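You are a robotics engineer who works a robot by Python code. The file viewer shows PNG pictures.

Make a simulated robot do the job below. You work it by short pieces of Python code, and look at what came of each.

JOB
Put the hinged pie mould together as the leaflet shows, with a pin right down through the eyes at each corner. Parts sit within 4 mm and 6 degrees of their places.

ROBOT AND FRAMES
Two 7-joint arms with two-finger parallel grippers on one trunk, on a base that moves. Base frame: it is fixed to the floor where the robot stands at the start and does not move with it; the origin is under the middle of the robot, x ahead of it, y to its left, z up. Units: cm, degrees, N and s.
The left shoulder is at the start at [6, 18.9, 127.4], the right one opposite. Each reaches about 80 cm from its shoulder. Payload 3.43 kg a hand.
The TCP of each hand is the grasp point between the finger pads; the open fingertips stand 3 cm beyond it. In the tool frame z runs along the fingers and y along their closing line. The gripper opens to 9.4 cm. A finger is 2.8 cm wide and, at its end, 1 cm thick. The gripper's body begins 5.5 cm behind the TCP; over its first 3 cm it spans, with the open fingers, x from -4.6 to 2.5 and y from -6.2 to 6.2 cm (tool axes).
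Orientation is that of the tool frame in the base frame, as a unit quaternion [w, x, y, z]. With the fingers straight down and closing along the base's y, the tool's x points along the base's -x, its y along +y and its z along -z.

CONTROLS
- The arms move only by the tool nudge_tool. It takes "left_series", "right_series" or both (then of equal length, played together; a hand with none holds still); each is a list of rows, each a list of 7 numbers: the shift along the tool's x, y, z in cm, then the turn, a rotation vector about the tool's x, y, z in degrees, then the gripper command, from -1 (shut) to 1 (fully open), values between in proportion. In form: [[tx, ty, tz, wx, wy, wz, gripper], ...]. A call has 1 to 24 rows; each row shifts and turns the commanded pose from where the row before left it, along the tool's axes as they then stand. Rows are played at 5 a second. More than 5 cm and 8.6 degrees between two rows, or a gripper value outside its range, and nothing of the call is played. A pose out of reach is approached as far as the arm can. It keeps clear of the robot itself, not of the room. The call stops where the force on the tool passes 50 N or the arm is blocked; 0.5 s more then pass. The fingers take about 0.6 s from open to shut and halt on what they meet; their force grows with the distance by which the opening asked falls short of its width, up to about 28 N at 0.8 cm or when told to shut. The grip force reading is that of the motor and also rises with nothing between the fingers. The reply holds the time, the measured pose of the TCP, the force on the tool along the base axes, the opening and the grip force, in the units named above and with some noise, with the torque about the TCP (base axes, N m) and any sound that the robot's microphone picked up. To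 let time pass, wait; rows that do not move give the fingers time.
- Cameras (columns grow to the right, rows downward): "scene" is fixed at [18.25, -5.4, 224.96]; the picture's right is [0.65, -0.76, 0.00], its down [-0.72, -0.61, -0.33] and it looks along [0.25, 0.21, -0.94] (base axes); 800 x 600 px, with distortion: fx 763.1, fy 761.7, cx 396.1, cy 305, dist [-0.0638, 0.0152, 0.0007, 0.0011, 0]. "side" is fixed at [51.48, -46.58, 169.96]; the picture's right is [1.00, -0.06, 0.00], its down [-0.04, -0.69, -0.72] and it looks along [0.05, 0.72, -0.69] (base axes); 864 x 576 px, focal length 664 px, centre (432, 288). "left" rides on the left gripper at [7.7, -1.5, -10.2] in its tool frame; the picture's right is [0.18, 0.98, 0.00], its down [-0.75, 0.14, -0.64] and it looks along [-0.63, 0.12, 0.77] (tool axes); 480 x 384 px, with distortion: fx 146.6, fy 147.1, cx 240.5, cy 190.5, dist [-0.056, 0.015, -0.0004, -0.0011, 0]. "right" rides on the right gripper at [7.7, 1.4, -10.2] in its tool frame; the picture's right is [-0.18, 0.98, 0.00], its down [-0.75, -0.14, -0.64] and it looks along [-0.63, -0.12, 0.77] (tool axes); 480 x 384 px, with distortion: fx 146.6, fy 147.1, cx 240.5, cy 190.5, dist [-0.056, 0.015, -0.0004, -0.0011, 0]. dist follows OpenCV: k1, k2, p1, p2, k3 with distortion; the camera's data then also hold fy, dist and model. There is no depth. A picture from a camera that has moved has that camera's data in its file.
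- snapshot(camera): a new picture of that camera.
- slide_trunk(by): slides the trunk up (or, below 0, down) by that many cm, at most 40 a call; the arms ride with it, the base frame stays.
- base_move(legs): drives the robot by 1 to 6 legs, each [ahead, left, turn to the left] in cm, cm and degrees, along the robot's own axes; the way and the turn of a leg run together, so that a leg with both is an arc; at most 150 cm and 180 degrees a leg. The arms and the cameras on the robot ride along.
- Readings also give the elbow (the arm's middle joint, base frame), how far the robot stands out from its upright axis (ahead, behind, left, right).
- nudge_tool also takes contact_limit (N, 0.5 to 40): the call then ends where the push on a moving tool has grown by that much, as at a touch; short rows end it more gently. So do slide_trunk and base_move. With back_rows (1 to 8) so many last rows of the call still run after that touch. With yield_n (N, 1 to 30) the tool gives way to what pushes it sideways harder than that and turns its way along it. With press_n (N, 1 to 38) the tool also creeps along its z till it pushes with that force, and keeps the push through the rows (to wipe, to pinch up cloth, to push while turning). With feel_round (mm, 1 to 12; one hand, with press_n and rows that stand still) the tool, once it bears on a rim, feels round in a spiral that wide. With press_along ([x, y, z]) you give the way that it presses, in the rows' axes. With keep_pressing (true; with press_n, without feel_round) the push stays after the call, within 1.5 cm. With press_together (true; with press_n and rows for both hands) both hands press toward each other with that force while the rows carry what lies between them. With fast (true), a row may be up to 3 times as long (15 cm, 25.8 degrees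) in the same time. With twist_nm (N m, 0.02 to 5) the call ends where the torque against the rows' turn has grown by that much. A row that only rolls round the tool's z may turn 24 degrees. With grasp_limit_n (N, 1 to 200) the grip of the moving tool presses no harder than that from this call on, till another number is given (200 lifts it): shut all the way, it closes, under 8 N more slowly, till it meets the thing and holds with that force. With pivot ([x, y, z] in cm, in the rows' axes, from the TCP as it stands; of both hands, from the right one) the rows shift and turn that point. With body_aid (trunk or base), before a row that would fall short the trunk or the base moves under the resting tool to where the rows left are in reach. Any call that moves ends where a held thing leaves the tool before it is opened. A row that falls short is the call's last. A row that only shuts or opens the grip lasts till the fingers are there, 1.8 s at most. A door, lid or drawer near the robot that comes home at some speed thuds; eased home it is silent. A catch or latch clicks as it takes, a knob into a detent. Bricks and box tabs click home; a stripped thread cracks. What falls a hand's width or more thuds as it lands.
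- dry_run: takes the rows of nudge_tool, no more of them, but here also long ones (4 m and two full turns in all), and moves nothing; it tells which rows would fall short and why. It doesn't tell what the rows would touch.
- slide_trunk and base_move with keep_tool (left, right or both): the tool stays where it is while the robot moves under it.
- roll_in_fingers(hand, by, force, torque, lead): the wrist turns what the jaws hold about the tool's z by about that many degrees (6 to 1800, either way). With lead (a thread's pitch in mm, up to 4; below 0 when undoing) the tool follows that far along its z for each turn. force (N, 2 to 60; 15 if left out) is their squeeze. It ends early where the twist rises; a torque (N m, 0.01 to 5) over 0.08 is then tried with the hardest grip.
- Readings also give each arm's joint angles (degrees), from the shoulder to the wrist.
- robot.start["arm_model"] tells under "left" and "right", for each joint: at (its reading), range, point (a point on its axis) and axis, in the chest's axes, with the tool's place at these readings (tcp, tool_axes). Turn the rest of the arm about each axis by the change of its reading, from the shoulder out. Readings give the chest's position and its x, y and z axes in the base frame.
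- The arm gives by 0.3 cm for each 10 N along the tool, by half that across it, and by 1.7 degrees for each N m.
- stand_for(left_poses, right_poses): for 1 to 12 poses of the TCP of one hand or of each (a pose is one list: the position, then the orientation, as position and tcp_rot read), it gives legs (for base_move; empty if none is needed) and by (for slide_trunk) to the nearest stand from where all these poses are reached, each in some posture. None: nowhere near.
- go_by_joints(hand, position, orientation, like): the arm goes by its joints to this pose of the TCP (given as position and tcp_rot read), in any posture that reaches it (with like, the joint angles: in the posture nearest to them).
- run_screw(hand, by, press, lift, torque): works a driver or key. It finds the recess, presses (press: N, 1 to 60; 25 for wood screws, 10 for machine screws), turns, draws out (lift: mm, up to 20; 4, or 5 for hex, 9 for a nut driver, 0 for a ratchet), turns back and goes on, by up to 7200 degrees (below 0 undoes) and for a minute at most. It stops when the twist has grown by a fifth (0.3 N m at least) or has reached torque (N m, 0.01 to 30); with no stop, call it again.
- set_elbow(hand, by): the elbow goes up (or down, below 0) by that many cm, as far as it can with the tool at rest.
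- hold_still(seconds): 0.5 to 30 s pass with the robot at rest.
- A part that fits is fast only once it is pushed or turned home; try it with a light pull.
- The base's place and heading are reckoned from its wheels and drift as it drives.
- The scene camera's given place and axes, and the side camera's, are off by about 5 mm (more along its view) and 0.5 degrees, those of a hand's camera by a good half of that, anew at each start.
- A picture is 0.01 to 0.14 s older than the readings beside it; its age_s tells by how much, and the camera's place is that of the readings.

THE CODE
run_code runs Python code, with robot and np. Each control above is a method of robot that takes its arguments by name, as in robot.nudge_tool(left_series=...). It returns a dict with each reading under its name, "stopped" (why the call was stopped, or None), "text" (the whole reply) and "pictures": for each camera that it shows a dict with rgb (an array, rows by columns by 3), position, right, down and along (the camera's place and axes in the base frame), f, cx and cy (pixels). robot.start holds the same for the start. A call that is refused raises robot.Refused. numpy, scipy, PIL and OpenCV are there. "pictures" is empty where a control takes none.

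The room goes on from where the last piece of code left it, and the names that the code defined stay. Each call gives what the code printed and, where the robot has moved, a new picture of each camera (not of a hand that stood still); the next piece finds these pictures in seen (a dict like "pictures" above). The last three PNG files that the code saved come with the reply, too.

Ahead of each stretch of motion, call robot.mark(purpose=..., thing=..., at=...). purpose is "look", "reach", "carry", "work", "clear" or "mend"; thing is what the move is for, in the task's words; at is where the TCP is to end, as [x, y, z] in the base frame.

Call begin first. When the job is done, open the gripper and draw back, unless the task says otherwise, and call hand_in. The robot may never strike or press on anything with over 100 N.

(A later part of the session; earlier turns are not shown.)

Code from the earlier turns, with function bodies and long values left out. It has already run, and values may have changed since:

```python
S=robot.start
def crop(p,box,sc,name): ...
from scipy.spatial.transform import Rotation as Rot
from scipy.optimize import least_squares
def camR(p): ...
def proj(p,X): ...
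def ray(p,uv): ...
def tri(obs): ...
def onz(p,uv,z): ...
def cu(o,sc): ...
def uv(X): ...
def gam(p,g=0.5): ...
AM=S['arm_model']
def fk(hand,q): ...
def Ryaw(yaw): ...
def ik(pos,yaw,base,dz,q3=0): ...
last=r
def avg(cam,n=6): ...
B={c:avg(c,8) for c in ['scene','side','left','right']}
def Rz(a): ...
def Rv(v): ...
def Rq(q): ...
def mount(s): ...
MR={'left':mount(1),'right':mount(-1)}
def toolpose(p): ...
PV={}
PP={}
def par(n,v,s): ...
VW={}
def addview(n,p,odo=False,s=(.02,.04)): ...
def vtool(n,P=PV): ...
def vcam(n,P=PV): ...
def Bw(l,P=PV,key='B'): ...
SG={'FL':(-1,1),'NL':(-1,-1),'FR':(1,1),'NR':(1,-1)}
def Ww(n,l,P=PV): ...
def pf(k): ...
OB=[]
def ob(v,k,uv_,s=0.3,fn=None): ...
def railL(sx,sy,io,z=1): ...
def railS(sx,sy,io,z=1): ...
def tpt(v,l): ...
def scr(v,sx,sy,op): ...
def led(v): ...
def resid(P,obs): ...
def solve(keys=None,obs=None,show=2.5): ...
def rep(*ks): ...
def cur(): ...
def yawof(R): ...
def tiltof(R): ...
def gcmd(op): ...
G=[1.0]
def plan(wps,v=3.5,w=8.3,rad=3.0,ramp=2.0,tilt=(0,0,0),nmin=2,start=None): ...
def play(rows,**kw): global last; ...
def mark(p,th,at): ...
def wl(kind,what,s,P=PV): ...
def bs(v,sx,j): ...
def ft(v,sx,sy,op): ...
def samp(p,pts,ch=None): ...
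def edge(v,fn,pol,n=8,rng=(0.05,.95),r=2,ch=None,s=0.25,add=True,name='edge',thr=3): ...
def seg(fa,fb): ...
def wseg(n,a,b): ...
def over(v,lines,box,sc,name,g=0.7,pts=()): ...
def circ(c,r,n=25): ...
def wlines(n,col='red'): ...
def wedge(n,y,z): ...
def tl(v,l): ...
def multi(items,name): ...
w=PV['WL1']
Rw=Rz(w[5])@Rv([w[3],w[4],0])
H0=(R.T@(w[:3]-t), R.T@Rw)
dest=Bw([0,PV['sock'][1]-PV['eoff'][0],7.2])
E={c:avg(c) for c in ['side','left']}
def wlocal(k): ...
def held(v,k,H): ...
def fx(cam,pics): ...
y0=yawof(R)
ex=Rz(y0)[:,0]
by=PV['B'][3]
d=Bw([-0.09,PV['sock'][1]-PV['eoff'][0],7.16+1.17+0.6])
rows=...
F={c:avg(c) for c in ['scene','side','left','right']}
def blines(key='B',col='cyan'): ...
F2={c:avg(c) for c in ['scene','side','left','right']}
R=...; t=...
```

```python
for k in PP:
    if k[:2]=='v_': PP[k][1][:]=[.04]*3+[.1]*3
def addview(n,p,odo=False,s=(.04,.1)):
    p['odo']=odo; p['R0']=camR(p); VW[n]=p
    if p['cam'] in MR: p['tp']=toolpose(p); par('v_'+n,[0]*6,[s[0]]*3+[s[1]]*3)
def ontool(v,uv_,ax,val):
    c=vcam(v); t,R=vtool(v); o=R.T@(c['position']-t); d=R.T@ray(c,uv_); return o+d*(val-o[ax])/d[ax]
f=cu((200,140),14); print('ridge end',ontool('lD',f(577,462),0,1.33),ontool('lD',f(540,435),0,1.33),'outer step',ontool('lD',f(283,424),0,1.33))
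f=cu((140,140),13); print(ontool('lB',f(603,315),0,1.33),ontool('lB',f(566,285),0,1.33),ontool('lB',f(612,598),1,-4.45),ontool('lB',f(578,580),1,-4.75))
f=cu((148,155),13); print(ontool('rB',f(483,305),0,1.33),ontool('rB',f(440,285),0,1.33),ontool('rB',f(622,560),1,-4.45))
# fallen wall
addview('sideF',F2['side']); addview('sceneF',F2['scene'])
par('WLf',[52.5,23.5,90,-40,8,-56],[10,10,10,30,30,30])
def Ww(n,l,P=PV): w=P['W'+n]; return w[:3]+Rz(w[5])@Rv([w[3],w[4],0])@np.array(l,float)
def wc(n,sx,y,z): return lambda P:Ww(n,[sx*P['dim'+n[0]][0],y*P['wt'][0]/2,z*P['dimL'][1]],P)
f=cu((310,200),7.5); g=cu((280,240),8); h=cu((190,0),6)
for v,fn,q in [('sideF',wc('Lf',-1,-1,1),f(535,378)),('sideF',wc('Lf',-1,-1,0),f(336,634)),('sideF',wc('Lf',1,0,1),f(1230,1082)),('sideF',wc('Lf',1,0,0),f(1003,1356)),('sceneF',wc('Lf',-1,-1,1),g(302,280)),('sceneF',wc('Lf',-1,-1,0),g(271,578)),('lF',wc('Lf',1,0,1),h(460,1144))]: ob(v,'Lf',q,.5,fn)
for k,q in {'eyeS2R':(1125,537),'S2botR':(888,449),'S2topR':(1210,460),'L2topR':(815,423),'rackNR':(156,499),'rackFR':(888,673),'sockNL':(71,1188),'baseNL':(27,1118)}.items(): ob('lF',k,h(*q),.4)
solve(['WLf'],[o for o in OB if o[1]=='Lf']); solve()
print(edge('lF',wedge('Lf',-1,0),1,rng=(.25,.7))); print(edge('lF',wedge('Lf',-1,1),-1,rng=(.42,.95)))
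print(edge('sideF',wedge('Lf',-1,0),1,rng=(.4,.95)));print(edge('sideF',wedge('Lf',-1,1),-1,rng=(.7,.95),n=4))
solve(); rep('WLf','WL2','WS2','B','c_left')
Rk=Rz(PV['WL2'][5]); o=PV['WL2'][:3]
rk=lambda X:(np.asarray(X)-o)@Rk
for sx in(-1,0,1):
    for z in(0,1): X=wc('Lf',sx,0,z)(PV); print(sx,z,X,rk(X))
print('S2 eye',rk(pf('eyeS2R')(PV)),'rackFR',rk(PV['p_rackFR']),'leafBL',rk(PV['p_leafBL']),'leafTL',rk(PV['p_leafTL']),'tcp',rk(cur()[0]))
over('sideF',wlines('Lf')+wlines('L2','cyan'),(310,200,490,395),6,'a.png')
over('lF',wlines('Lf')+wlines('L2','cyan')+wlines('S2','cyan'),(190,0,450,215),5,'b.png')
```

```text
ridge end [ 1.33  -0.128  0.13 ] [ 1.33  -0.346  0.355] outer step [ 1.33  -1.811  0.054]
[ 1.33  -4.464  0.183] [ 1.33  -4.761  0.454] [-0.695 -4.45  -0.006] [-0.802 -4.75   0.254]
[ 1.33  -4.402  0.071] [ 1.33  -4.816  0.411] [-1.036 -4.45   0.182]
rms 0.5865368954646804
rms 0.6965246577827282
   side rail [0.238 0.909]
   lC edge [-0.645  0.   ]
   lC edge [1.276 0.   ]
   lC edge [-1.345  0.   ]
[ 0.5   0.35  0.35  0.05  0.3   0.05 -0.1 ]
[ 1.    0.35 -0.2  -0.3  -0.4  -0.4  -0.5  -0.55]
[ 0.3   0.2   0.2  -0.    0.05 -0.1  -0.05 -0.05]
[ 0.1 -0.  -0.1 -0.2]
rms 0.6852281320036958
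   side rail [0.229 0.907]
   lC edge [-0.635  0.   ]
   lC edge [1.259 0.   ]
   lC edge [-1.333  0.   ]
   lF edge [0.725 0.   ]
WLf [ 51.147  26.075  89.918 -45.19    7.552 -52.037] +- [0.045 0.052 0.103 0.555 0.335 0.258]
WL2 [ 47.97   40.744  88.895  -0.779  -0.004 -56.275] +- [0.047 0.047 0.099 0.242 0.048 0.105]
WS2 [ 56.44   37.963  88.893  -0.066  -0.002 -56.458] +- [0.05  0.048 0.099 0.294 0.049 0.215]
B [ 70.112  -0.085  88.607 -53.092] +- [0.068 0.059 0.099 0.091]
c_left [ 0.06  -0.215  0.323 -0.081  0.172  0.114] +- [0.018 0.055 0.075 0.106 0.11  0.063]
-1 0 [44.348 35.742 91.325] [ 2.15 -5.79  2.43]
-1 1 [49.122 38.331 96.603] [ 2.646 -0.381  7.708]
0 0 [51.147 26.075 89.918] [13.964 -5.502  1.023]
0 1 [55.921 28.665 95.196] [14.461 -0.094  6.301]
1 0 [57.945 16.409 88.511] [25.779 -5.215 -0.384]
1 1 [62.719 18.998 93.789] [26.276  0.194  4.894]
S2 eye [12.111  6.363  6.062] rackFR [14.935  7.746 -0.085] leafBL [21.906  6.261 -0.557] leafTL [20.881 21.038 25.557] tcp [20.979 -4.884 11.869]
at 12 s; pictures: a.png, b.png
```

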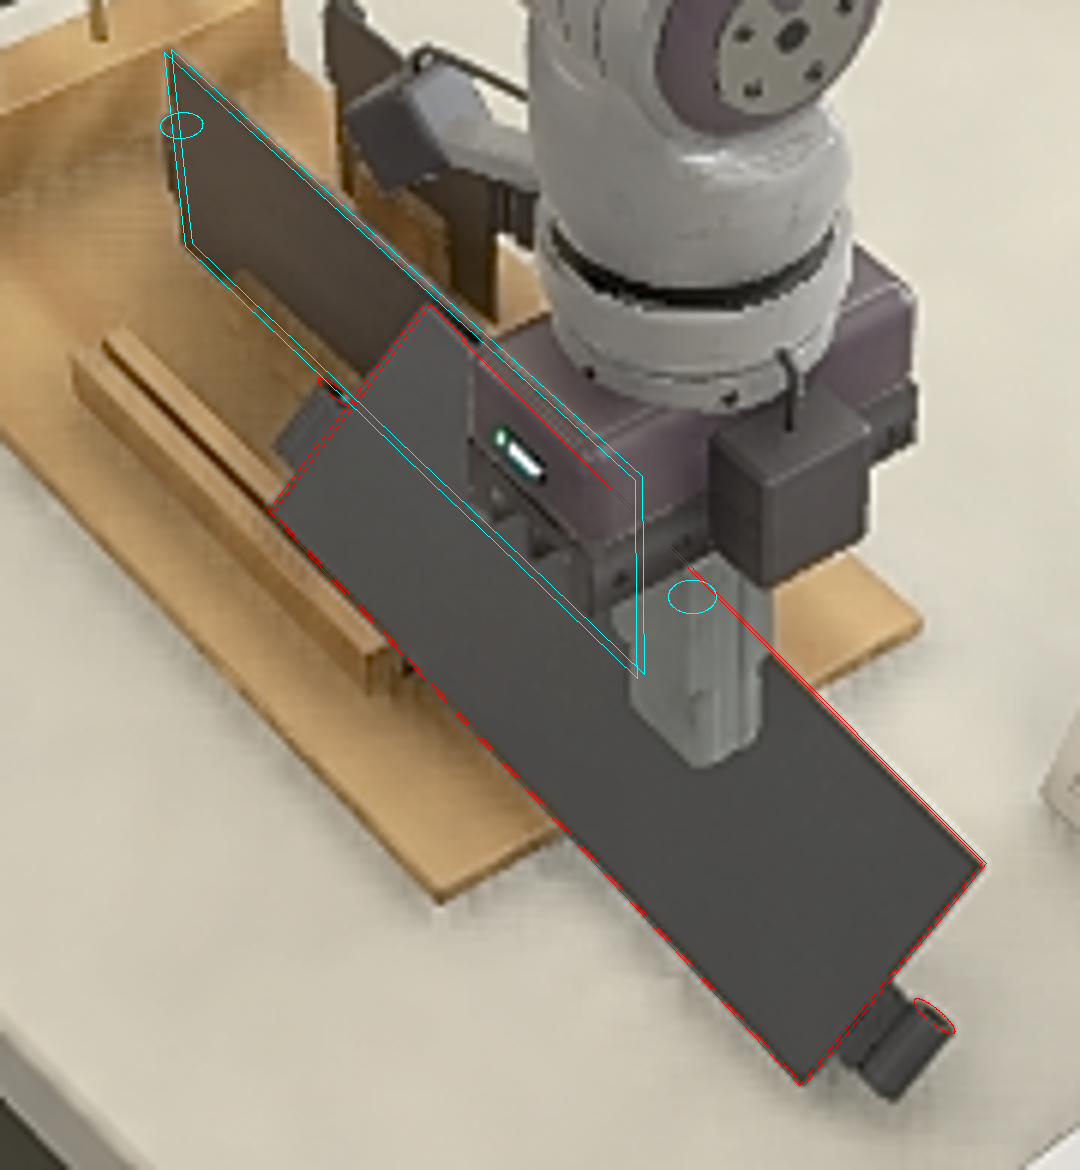

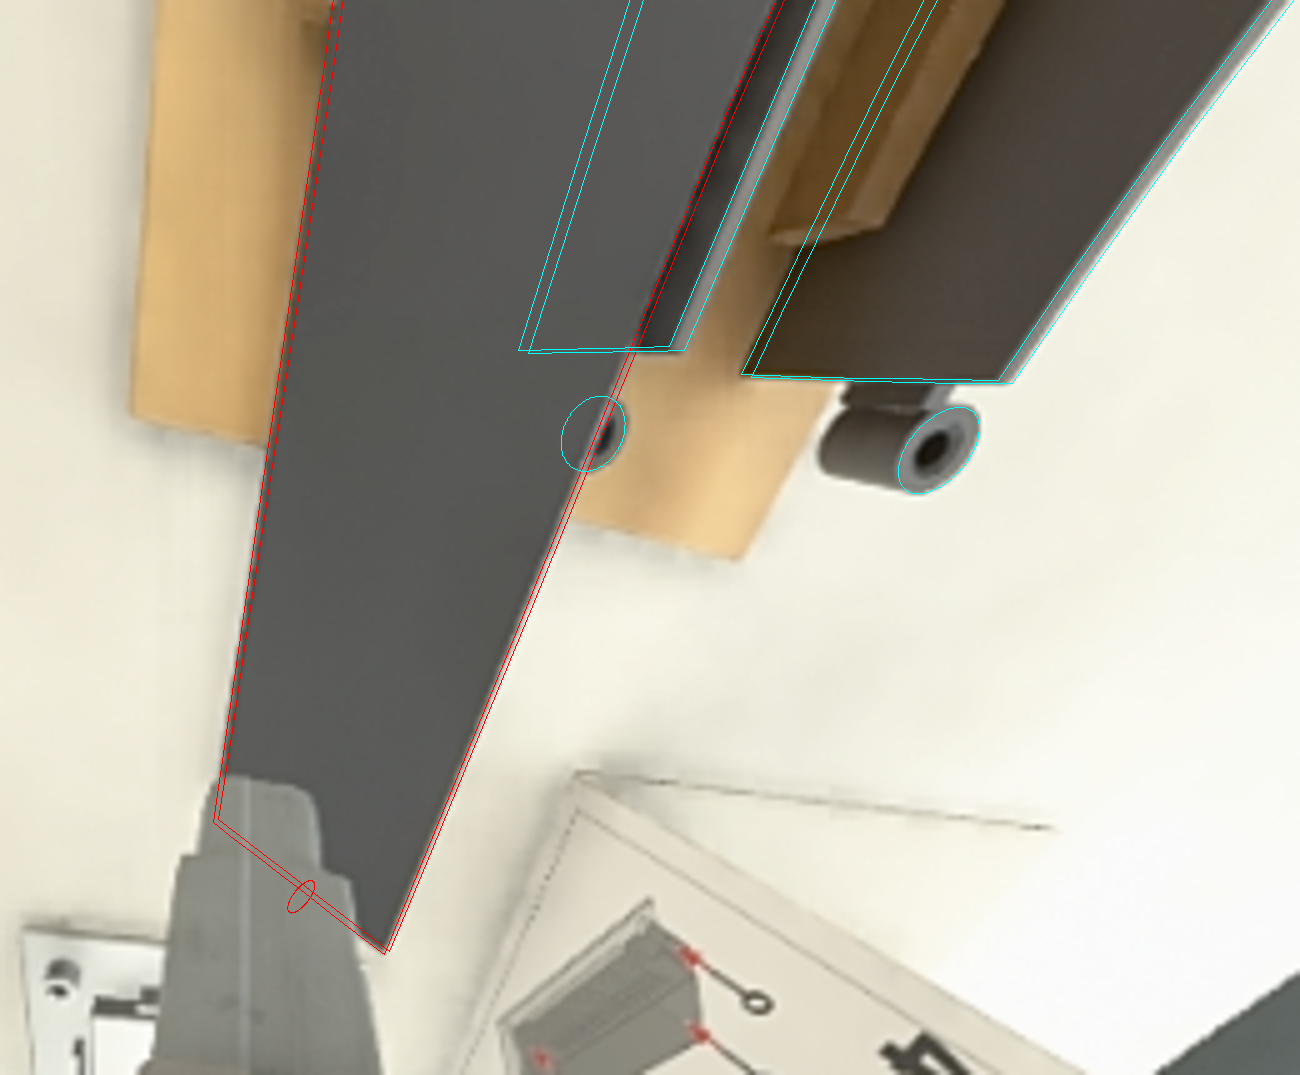

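```python
from scipy.spatial.transform import Slerp
def skew(v): return np.array([[0,-v[2],v[1]],[v[2],0,-v[0]],[-v[1],v[0],0]])
KF={}
def rvd(R): return np.degrees(Rot.from_matrix(R).as_rotvec())
def campose():
    p=robot.snapshot(camera='left')['pictures']['left']; p['cam']='left'; return toolpose(p)
def meas(r):
    a=(np.array(r['left_position']),Rq(r['left_tcp_rot'])); b=campose()
    return (a[0]+b[0])/2, Rv(rvd(b[1]@a[1].T)/2)@a[1]
RM=np.diag([.04**2]*3+[.08**2]*3)
def kreset(r): m=meas(r); KF.update(t=m[0],R=m[1],P=RM.copy(),m=m)
def kstep(rows,r,upd=True):
    t,R=KF['t'].copy(),KF['R'].copy()
    for w in rows: t=t+R@np.array(w[:3]); R=R@Rv(w[3:6])
    Fm=np.eye(6); Fm[:3,3:]=-skew(t-KF['t'])*np.pi/180; d=np.linalg.norm(t-KF['t'])
    P=Fm@KF['P']@Fm.T+np.diag([.01**2*d]*3+[.012**2*d]*3); m=meas(r); e=np.r_[m[0]-t,rvd(m[1]@R.T)]
    if upd:
        K=P@np.linalg.inv(P+RM); dx=K@e; t=t+dx[:3]; R=Rv(dx[3:])@R; P=(np.eye(6)-K)@P
    KF.update(t=t,R=R,P=P,m=m); return e
kreset(last)
def cur(): return KF['t'].copy(),KF['R'].copy()
def play(rows,upd=True,**kw):
    global last
    r=robot.nudge_tool(left_series=rows,**kw); last=r; G[0]=rows[-1][6]; e=None
    if r['stopped'] or any(k in kw for k in('yield_n','press_n')): kreset(r)
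    else: e=kstep(rows,r,upd)
    t,R=cur()
    print('n',len(rows),'| tcp',t,'yaw %.2f'%yawof(R),'tilt',tiltof(R)[:2],'innov',e,'\n  F',r['left_ft_force'],'M',r['left_wrist_torque'],'op',r['left_opening'],r['left_grip_force'],'q',r['left_joint angles'])
    for l in r['text'].split('\n'):
        if l.split(':')[0] not in S and 'allow a turn' not in l and 'right_mean' not in l: print('   >',l)
    return r
def torows(poses,grips,start=None):
    t,R=start or cur(); rows=[]
    for (tn,Rn),g in zip(poses,grips):
        rows.append([float(x) for x in [*(R.T@(tn-t)),*rvd(R.T@Rn),g]]); t,R=tn,Rn
    return rows
def ease(n,ramp=2.): k=np.arange(n)+.5; sp=np.minimum(1,np.minimum(k,n-k)/ramp); return np.cumsum(sp)/sp.sum()
def bez(P,s):
    P=[np.array(p,float) for p in P]
    while len(P)>1: P=[a*(1-s)+b*s for a,b in zip(P[:-1],P[1:])]
    return P[0]
def rint(Ra,Rb,s): return Rv(rvd(Rb@Ra.T)*s)@Ra
w=PV['WLf']; Rw=Rz(w[5])@Rv([w[3],w[4],0]); FL=np.diag([-1.,1,-1])
Rw2=Rw@Rv([13,0,0]); Rg=Rw2@FL; XO=1.6; tg=w[:3]+Rw2@np.array([XO,0,7.6+0.75])
print('grasp',tg,rk(tg),'tilt',np.degrees(np.arccos(-Rg[2,2])))
tp=tg-Rg[:,2]*3.3; t0,R0=cur(); OP=4.6
ss=ease(9); poses=[(bez([t0,t0+[0,0,1.5],tp-Rg[:,2]*1.0,tp],s),rint(R0,Rg,s)) for s in ss]
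rows1=torows(poses,[-1+(gcmd(OP)+1)*min(1,s*1.3) for s in ss]); 
rows2=torows([(tp+(tg-tp)*s,Rg) for s in ease(5)],[gcmd(OP)]*5,start=(tp,Rg))
print(robot.dry_run(left_series=rows1+rows2)['text'])
for nm,(t,R) in [('pre',(tp,Rg)),('grasp',(tg,Rg))]:
    for l in [(1.4,OP/2,3),(1.4,OP/2+1,3),(1.4,OP/2+1.6,0),(1.4,-OP/2,3),(2.5,5,-5.5),(-4.6,2,-5.5),(-2.5,5,-11),(0,0,-20.5)]:
        X=t+R@np.array(l); print(nm,l,rk(X).round(1),'wall',(Rw.T@(X-w[:3])).round(1))
for (t,R),r_ in zip(poses,rows1): print([(Rw.T@(t+R@np.array([0,s*(r_[6]+1)*2.35,3])-w[:3])).round(1) for s in(-1,1)])
```

```text
grasp [56.202 26.67  96.728] [16.276 -0.968  7.833] tilt 33.04952915454714
left hand would fall short: row 3, 4, 5, 6, 7, 8 (row 3: the arm can't take that pose from this posture; short by 1.0 cm and 4.0 degrees; another posture of the arm reaches the last pose; with body_aid the robot looks for a place from which the rows are in reach)
pre (1.4, 2.3, 3) [14.7  1.1  7. ] wall [0.2 0.3 8.9]
pre (1.4, 3.3, 3) [14.6  1.9  6.5] wall [0.2 1.3 9.2]
pre (1.4, 3.9, 0) [14.8  4.1  8.7] wall [ 0.2  1.2 12.2]
pre (1.4, -2.3, 3) [15.1 -2.8  9.5] wall [ 0.2 -4.2  7.9]
pre (2.5, 5, -5.5) [14.1  7.9 12.8] wall [-0.9  1.  17.8]
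pre (-4.6, 2, -5.5) [21.4  5.6 13.6] wall [ 6.2 -1.9 17.2]
pre (-2.5, 5, -11) [19.6 11.  16.9] wall [ 4.1 -0.2 23.2]
pre (0, 0, -20.5) [18.3 11.8 27.8] wall [ 1.6 -7.2 31.3]
grasp (1.4, 2.3, 3) [14.4 -0.7  4.3] wall [0.2 1.  5.7]
grasp (1.4, 3.3, 3) [14.3  0.2  3.7] wall [0.2 2.  6. ]
grasp (1.4, 3.9, 0) [14.6  2.3  5.9] wall [0.2 1.9 9. ]
grasp (1.4, -2.3, 3) [14.8 -4.6  6.7] wall [ 0.2 -3.4  4.7]
grasp (2.5, 5, -5.5) [13.9  6.1 10.1] wall [-0.9  1.8 14.6]
grasp (-4.6, 2, -5.5) [21.2  3.8 10.8] wall [ 6.2 -1.2 13.9]
grasp (-2.5, 5, -11) [19.3  9.2 14.1] wall [ 4.1  0.5 20. ]
grasp (0, 0, -20.5) [18.1 10.1 25. ] wall [ 1.6 -6.5 28.1]
[array([ 6. , -6. ,  6.4]), array([ 6. , -5.8,  6.5])]
[array([ 5.7, -6.3,  6.4]), array([ 5.7, -5.7,  7. ])]
[array([ 5. , -6.3,  6.7]), array([ 5.1, -4.9,  7.7])]
[array([ 4.2, -5.9,  7.1]), array([ 4.2, -3.7,  8.5])]
[array([ 3.3, -5.3,  7.5]), array([ 3.3, -2.3,  9. ])]
[array([ 2.4, -4.8,  7.8]), array([ 2.5, -0.8,  9.4])]
[array([ 1.8, -4.3,  8. ]), array([1.9, 0.1, 9.4])]
[array([ 1.6, -4.2,  8. ]), array([1.6, 0.3, 9.1])]
[array([ 1.6, -4.2,  7.9]), array([1.6, 0.3, 8.9])]
at 12 s; pictures: scene, side
```

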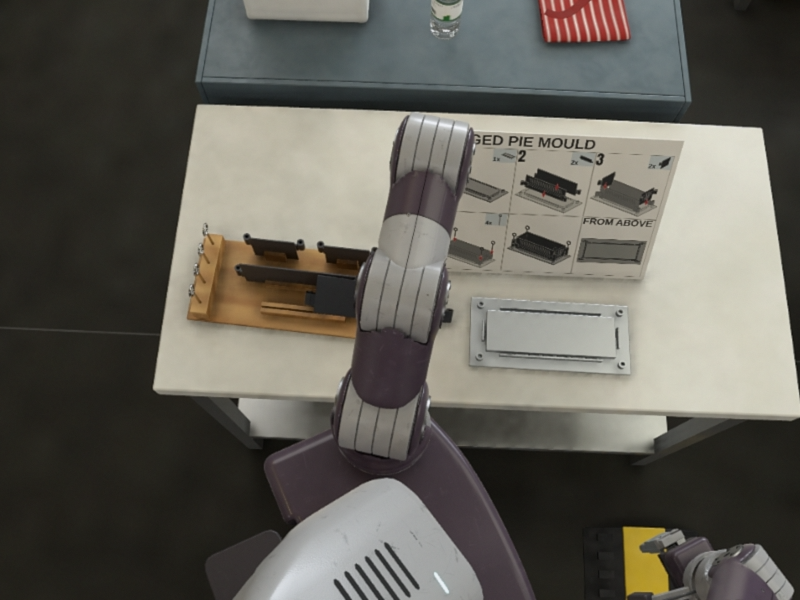

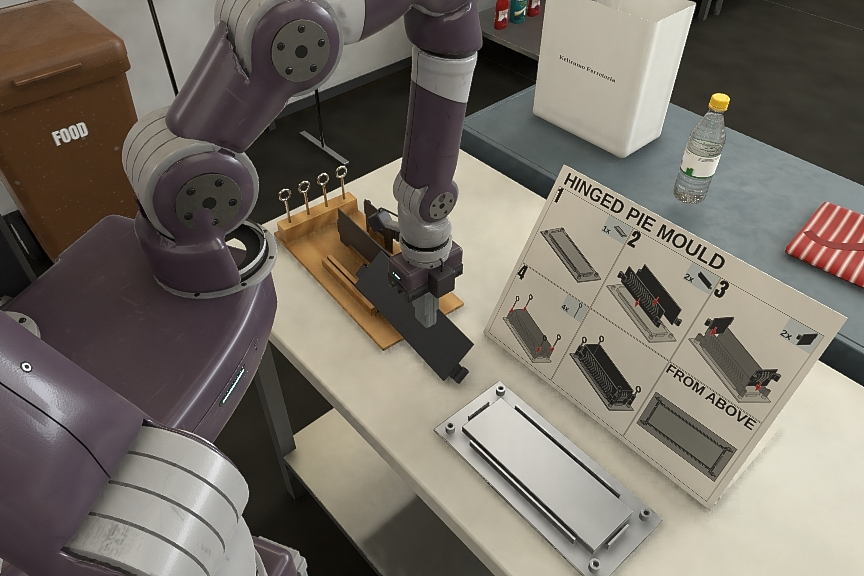

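```python
def chest(r=None):
    r=r or last; return np.array(r['chest position']),np.array(r['chest axes']).T
def fkw(q):
    o,Rc=chest(); p,R,pts=fk('left',q); u,s,vt=np.linalg.svd(Rc@R); return o+Rc@p,u@vt,o+pts@Rc.T
RG=np.array(AM['left']['range'])
def ikw(t,R,q0):
    q0=np.array(q0,float)
    def f(q):
        p,Rr,_=fkw(q); return np.r_[p-t,rvd(Rr@R.T),(q-q0)*0.002]
    r=least_squares(f,np.clip(q0,RG[:,0]+.1,RG[:,1]-.1),bounds=(RG[:,0],RG[:,1])); return r.x,np.abs(r.fun[:6]).max()
qc=np.array(last['left_joint angles']); print(fkw(qc)[0],cur()[0])
for up in (13,16,19):
    Rw2=Rw@Rv([up,0,0]); Rg=Rw2@FL; tg=w[:3]+Rw2@np.array([XO,0,7.6+0.75]); tp=tg-Rg[:,2]*3.0
    for t in(tp,tg):
        q,e=ikw(t,Rg,[60,70,0,90,0,45,-90]); print(up,q.round(1),round(e,3))
```

```text
[ 55.417  20.471 100.923] [ 55.572  20.587 100.722]
13 [ 59.   70.1   0.3  91.1  -6.4  51.4 -81.3] 0.0
13 [ 59.3  72.3   2.   91.6  -7.1  47.  -80.7] 0.0
16 [ 58.8  66.9   1.6  95.3  -7.1  46.1 -80.4] 0.0
16 [ 59.2  69.5   3.4  95.3  -8.   41.8 -79.7] 0.0
19 [ 58.6  64.    3.   99.3  -8.1  40.7 -79.3] 0.0
19 [ 59.   66.8   4.7  98.8  -9.2  36.6 -78.5] 0.0
at 12 s; pictures: none, as the robot has not moved
```

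```python
def jpath(t1,R1,q1,ss,lift=0):
    t0,R0=cur(); q0=np.array(last['left_joint angles']); a,Ra,_=fkw(q0); b,Rb_,_=fkw(q1); out=[]
    for s in ss:
        p,R,_=fkw(q0+(q1-q0)*s)
        out.append((p+(t0-a)*(1-s)+(t1-b)*s+[0,0,lift*np.sin(np.pi*s)],Rv(rvd(R0@Ra.T)*(1-s)+rvd(R1@Rb_.T)*s)@R))
    return out
Rw2=Rw@Rv([14,0,0]); Rg=Rw2@FL; XO=1.7; tg=w[:3]+Rw2@np.array([XO,0,7.6+0.8]); tp=tg-Rg[:,2]*3.2; OP=5.0
q1,e=ikw(tp,Rg,[59,65,8,88,0,48,-85]); print(q1,e)
ss=ease(11); poses=jpath(tp,Rg,q1,ss,lift=0.8)
rows1=torows(poses,[-1+(gcmd(OP)+1)*min(1,s*1.4) for s in ss])
rows2=torows([(tp+(tg-tp)*s,Rg) for s in ease(5)],[gcmd(OP)]*5,start=(tp,Rg))
print(robot.dry_run(left_series=rows1+rows2)['text'])
for (t,R),r_ in zip(poses,rows1): print([(Rw.T@(t+R@np.array([0,s*(r_[6]+1)*2.35,3])-w[:3])).round(1) for s in(-1,1)],rk(t+R@np.array([1.4,0,3])).round(1))
```

```text
[ 58.765  65.231   7.988  88.049  -6.397  50.621 -81.096] 3.20575807665796e-05
every row is in reach
[array([ 6. , -5.7,  6.3]), array([ 6. , -5.5,  6.4])] [19.5 -4.7  8.7]
[array([ 6. , -5.4,  6.2]), array([ 6. , -4.9,  6.7])] [19.5 -4.4  8.5]
[array([ 5.8, -5.2,  6.1]), array([ 5.9, -4. ,  7.1])] [19.3 -3.9  8.2]
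[array([ 5.5, -5.1,  6.1]), array([ 5.6, -3.1,  7.4])] [18.9 -3.4  8. ]
[array([ 5.1, -5. ,  6.2]), array([ 5.2, -2.3,  7.8])] [18.5 -3.   7.9]
[array([ 4.6, -5. ,  6.3]), array([ 4.7, -1.5,  8.1])] [18.  -2.5  7.8]
[array([ 4. , -5. ,  6.5]), array([ 4.1, -0.7,  8.4])] [17.4 -2.1  7.8]
[array([ 3.3, -4.9,  6.8]), array([ 3.4, -0.2,  8.6])] [16.6 -1.7  7.9]
[array([ 2.5, -4.6,  7.2]), array([2.6, 0.1, 8.7])] [15.9 -1.4  8. ]
[array([ 1.9, -4.5,  7.6]), array([1.9, 0.3, 8.9])] [15.2 -1.1  8.2]
[array([ 1.7, -4.5,  7.7]), array([1.7, 0.3, 8.9])] [15.  -1.   8.3]
at 12 s; pictures: scene, side
```

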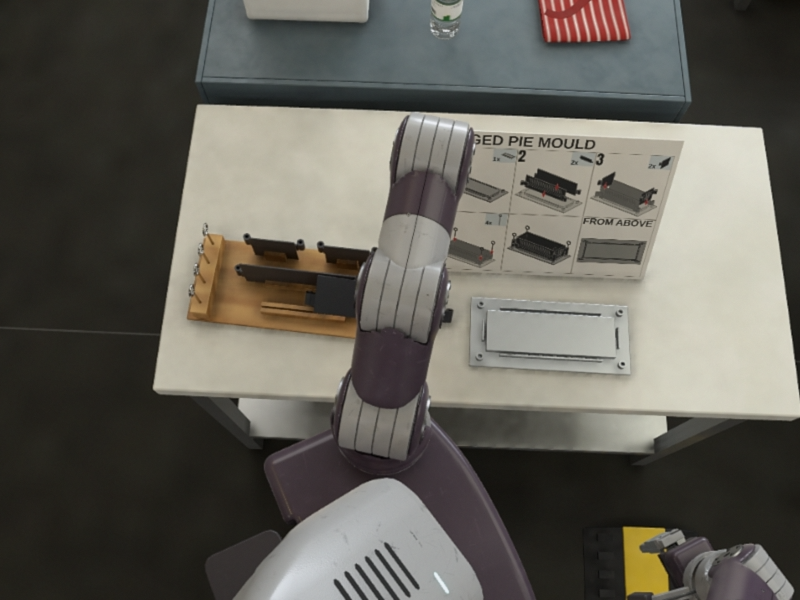

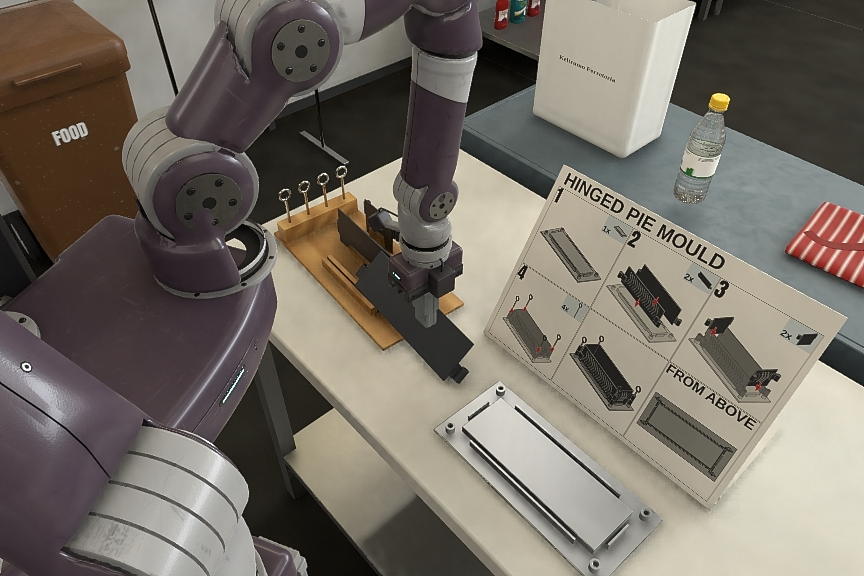

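```python
poses=jpath(tp,Rg,q1,ss,lift=1.7)
rows1=torows(poses,[-1+(gcmd(OP)+1)*min(1,s*1.4) for s in ss])
d=robot.dry_run(left_series=rows1)['text']; print(d); assert 'every row' in d
mark('mend','first long wall',tg); play(rows1)
Gp={c:avg(c) for c in ['side','left']}; addview('lG',Gp['left'])
t,R=cur()
fing=[np.array([tg+Rg@np.array(l) for l in [(1.4,s*OP/2,0),(1.4,s*OP/2,3),(-1.4,s*OP/2,3),(-1.4,s*(OP/2+1),3),(1.4,s*(OP/2+1),3),(1.4,s*OP/2,3)]]) for s in(-1,1)]
over('lG',wlines('Lf')+wlines('L2','cyan')+[(l,'yellow') for l in fing],(130,0,370,230),5,'a.png')
over(fx('side',Gp),wlines('Lf')+wlines('L2','cyan')+[(l,'yellow') for l in fing],(340,140,590,395),5,'b.png')
```

```text
every row is in reach
n 11 | tcp [57.625 27.175 99.576] yaw -54.95 tilt [-12.639  29.429] innov [-0.196 -0.068  0.051 -0.067 -0.127 -0.161] 
  F [0.0, 0.7, 0.8] M [0.03, 0.03, 0.02] op 5.04 0.1 q [58.9, 65.7, 5.7, 90.6, -6.5, 49.8, -81.2]
at 16 s; pictures: scene, left, side, a.png, b.png
```

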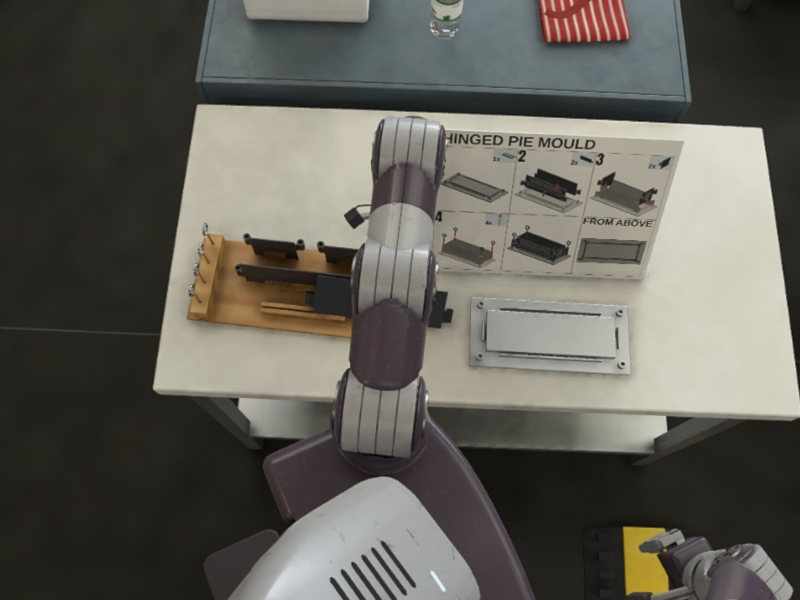

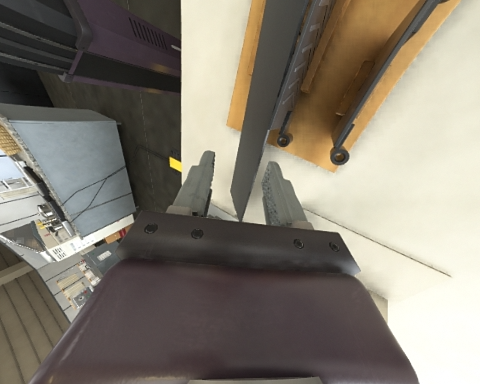

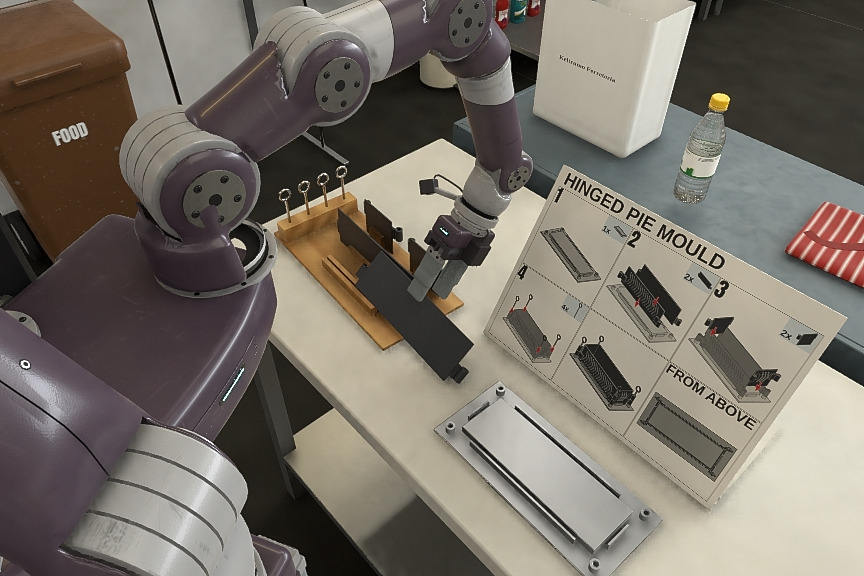

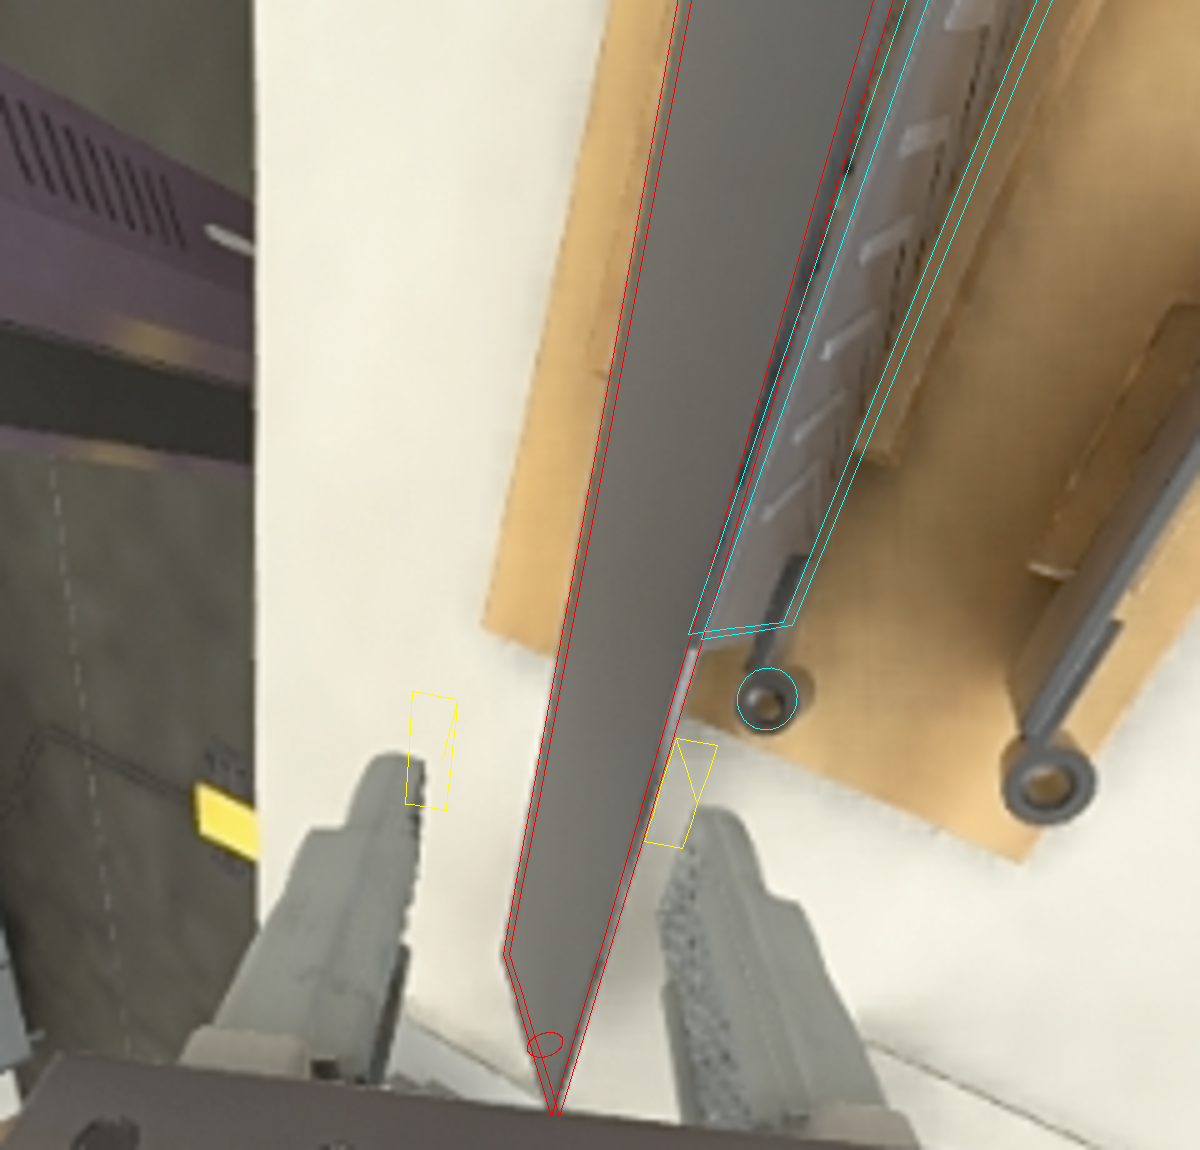

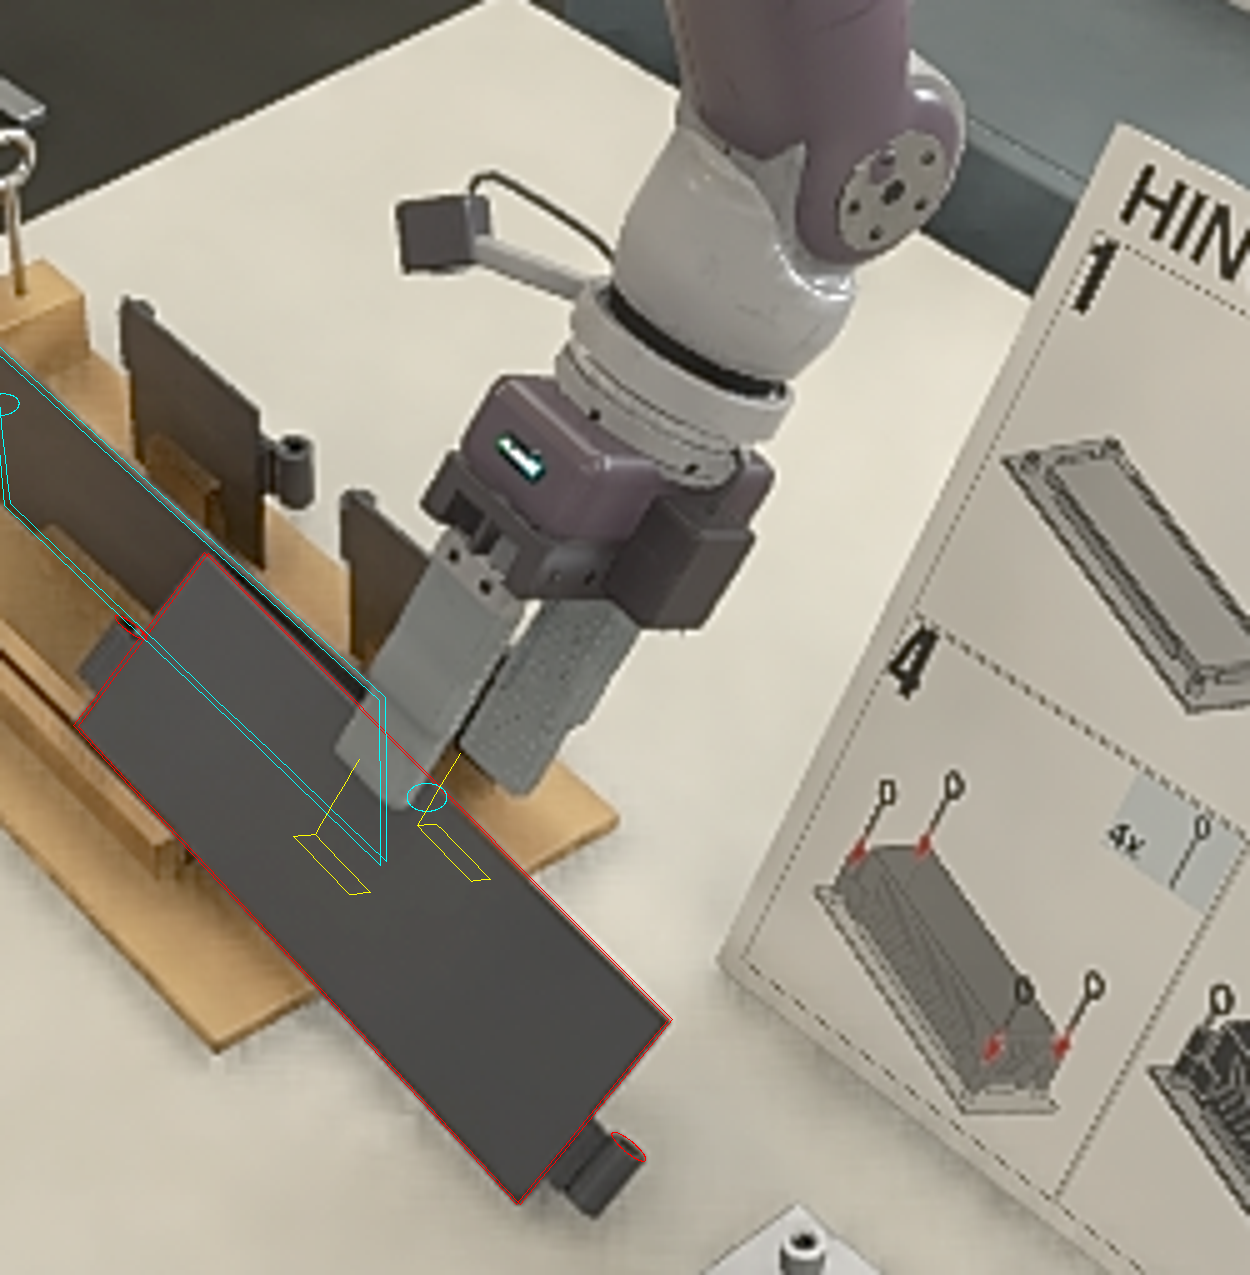

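```python
f=cu((340,140),5); ob('side','scr',f(454,555),.3,scr('lG',1,-1,5.04)); ob('side','scr',f(486,587),.3,scr('lG',-1,-1,5.04))
f=cu((130,0),5)
for k,q in {'eyeS2R':(1049,783),'eyeL2R':(767,704),'rackNR':(482,625),'rackFR':(1022,863)}.items(): ob('lG',k,f(*q),.4)
t0,R0=cur()
rows2=torows([(t0+(tg-t0)*s,rint(R0,Rg,s)) for s in ease(5)],[gcmd(OP)]*5)
r=play(rows2)
if not r['stopped'] and np.linalg.norm(r['left_ft_force'])<3:
    play([[0]*6+[gcmd(o)] for o in (4.2,3.3,2.4,1.5)]+[[0]*6+[-1]])
Hh={c:avg(c) for c in ['side','left','scene']}; addview('lH',Hh['left'])
H1=(np.array([XO,0,8.4]),FL)
over('lH',held('lH','L',H1),(160,0,360,230),5,'a.png')
over(fx('side',Hh),held('lH','L',H1),(330,200,510,395),7,'b.png')
```

```text
n 5 | tcp [56.108 26.537 96.813] yaw -54.92 tilt [-12.671  29.453] innov [-0.183  0.04  -0.048 -0.139 -0.117 -0.124] 
  F [0.1, 0.5, -0.6] M [0.03, 0.0, -0.02] op 5.04 0.1 q [59.3, 68.3, 7.7, 90.5, -7.3, 45.4, -80.6]
n 5 | tcp [56.11  26.553 96.807] yaw -54.97 tilt [-12.643  29.413] innov [ 0.002  0.051 -0.019  0.014 -0.183 -0.18 ] 
  F [0.1, 1.0, -0.8] M [-0.02, -0.11, -0.06] op 0.25 27.9 q [59.2, 68.1, 7.7, 90.6, -7.3, 45.2, -80.6]
   > left_mean force: [0.29, 0.23, -0.1]
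at 19 s; pictures: scene, left, side, a.png, b.png
```

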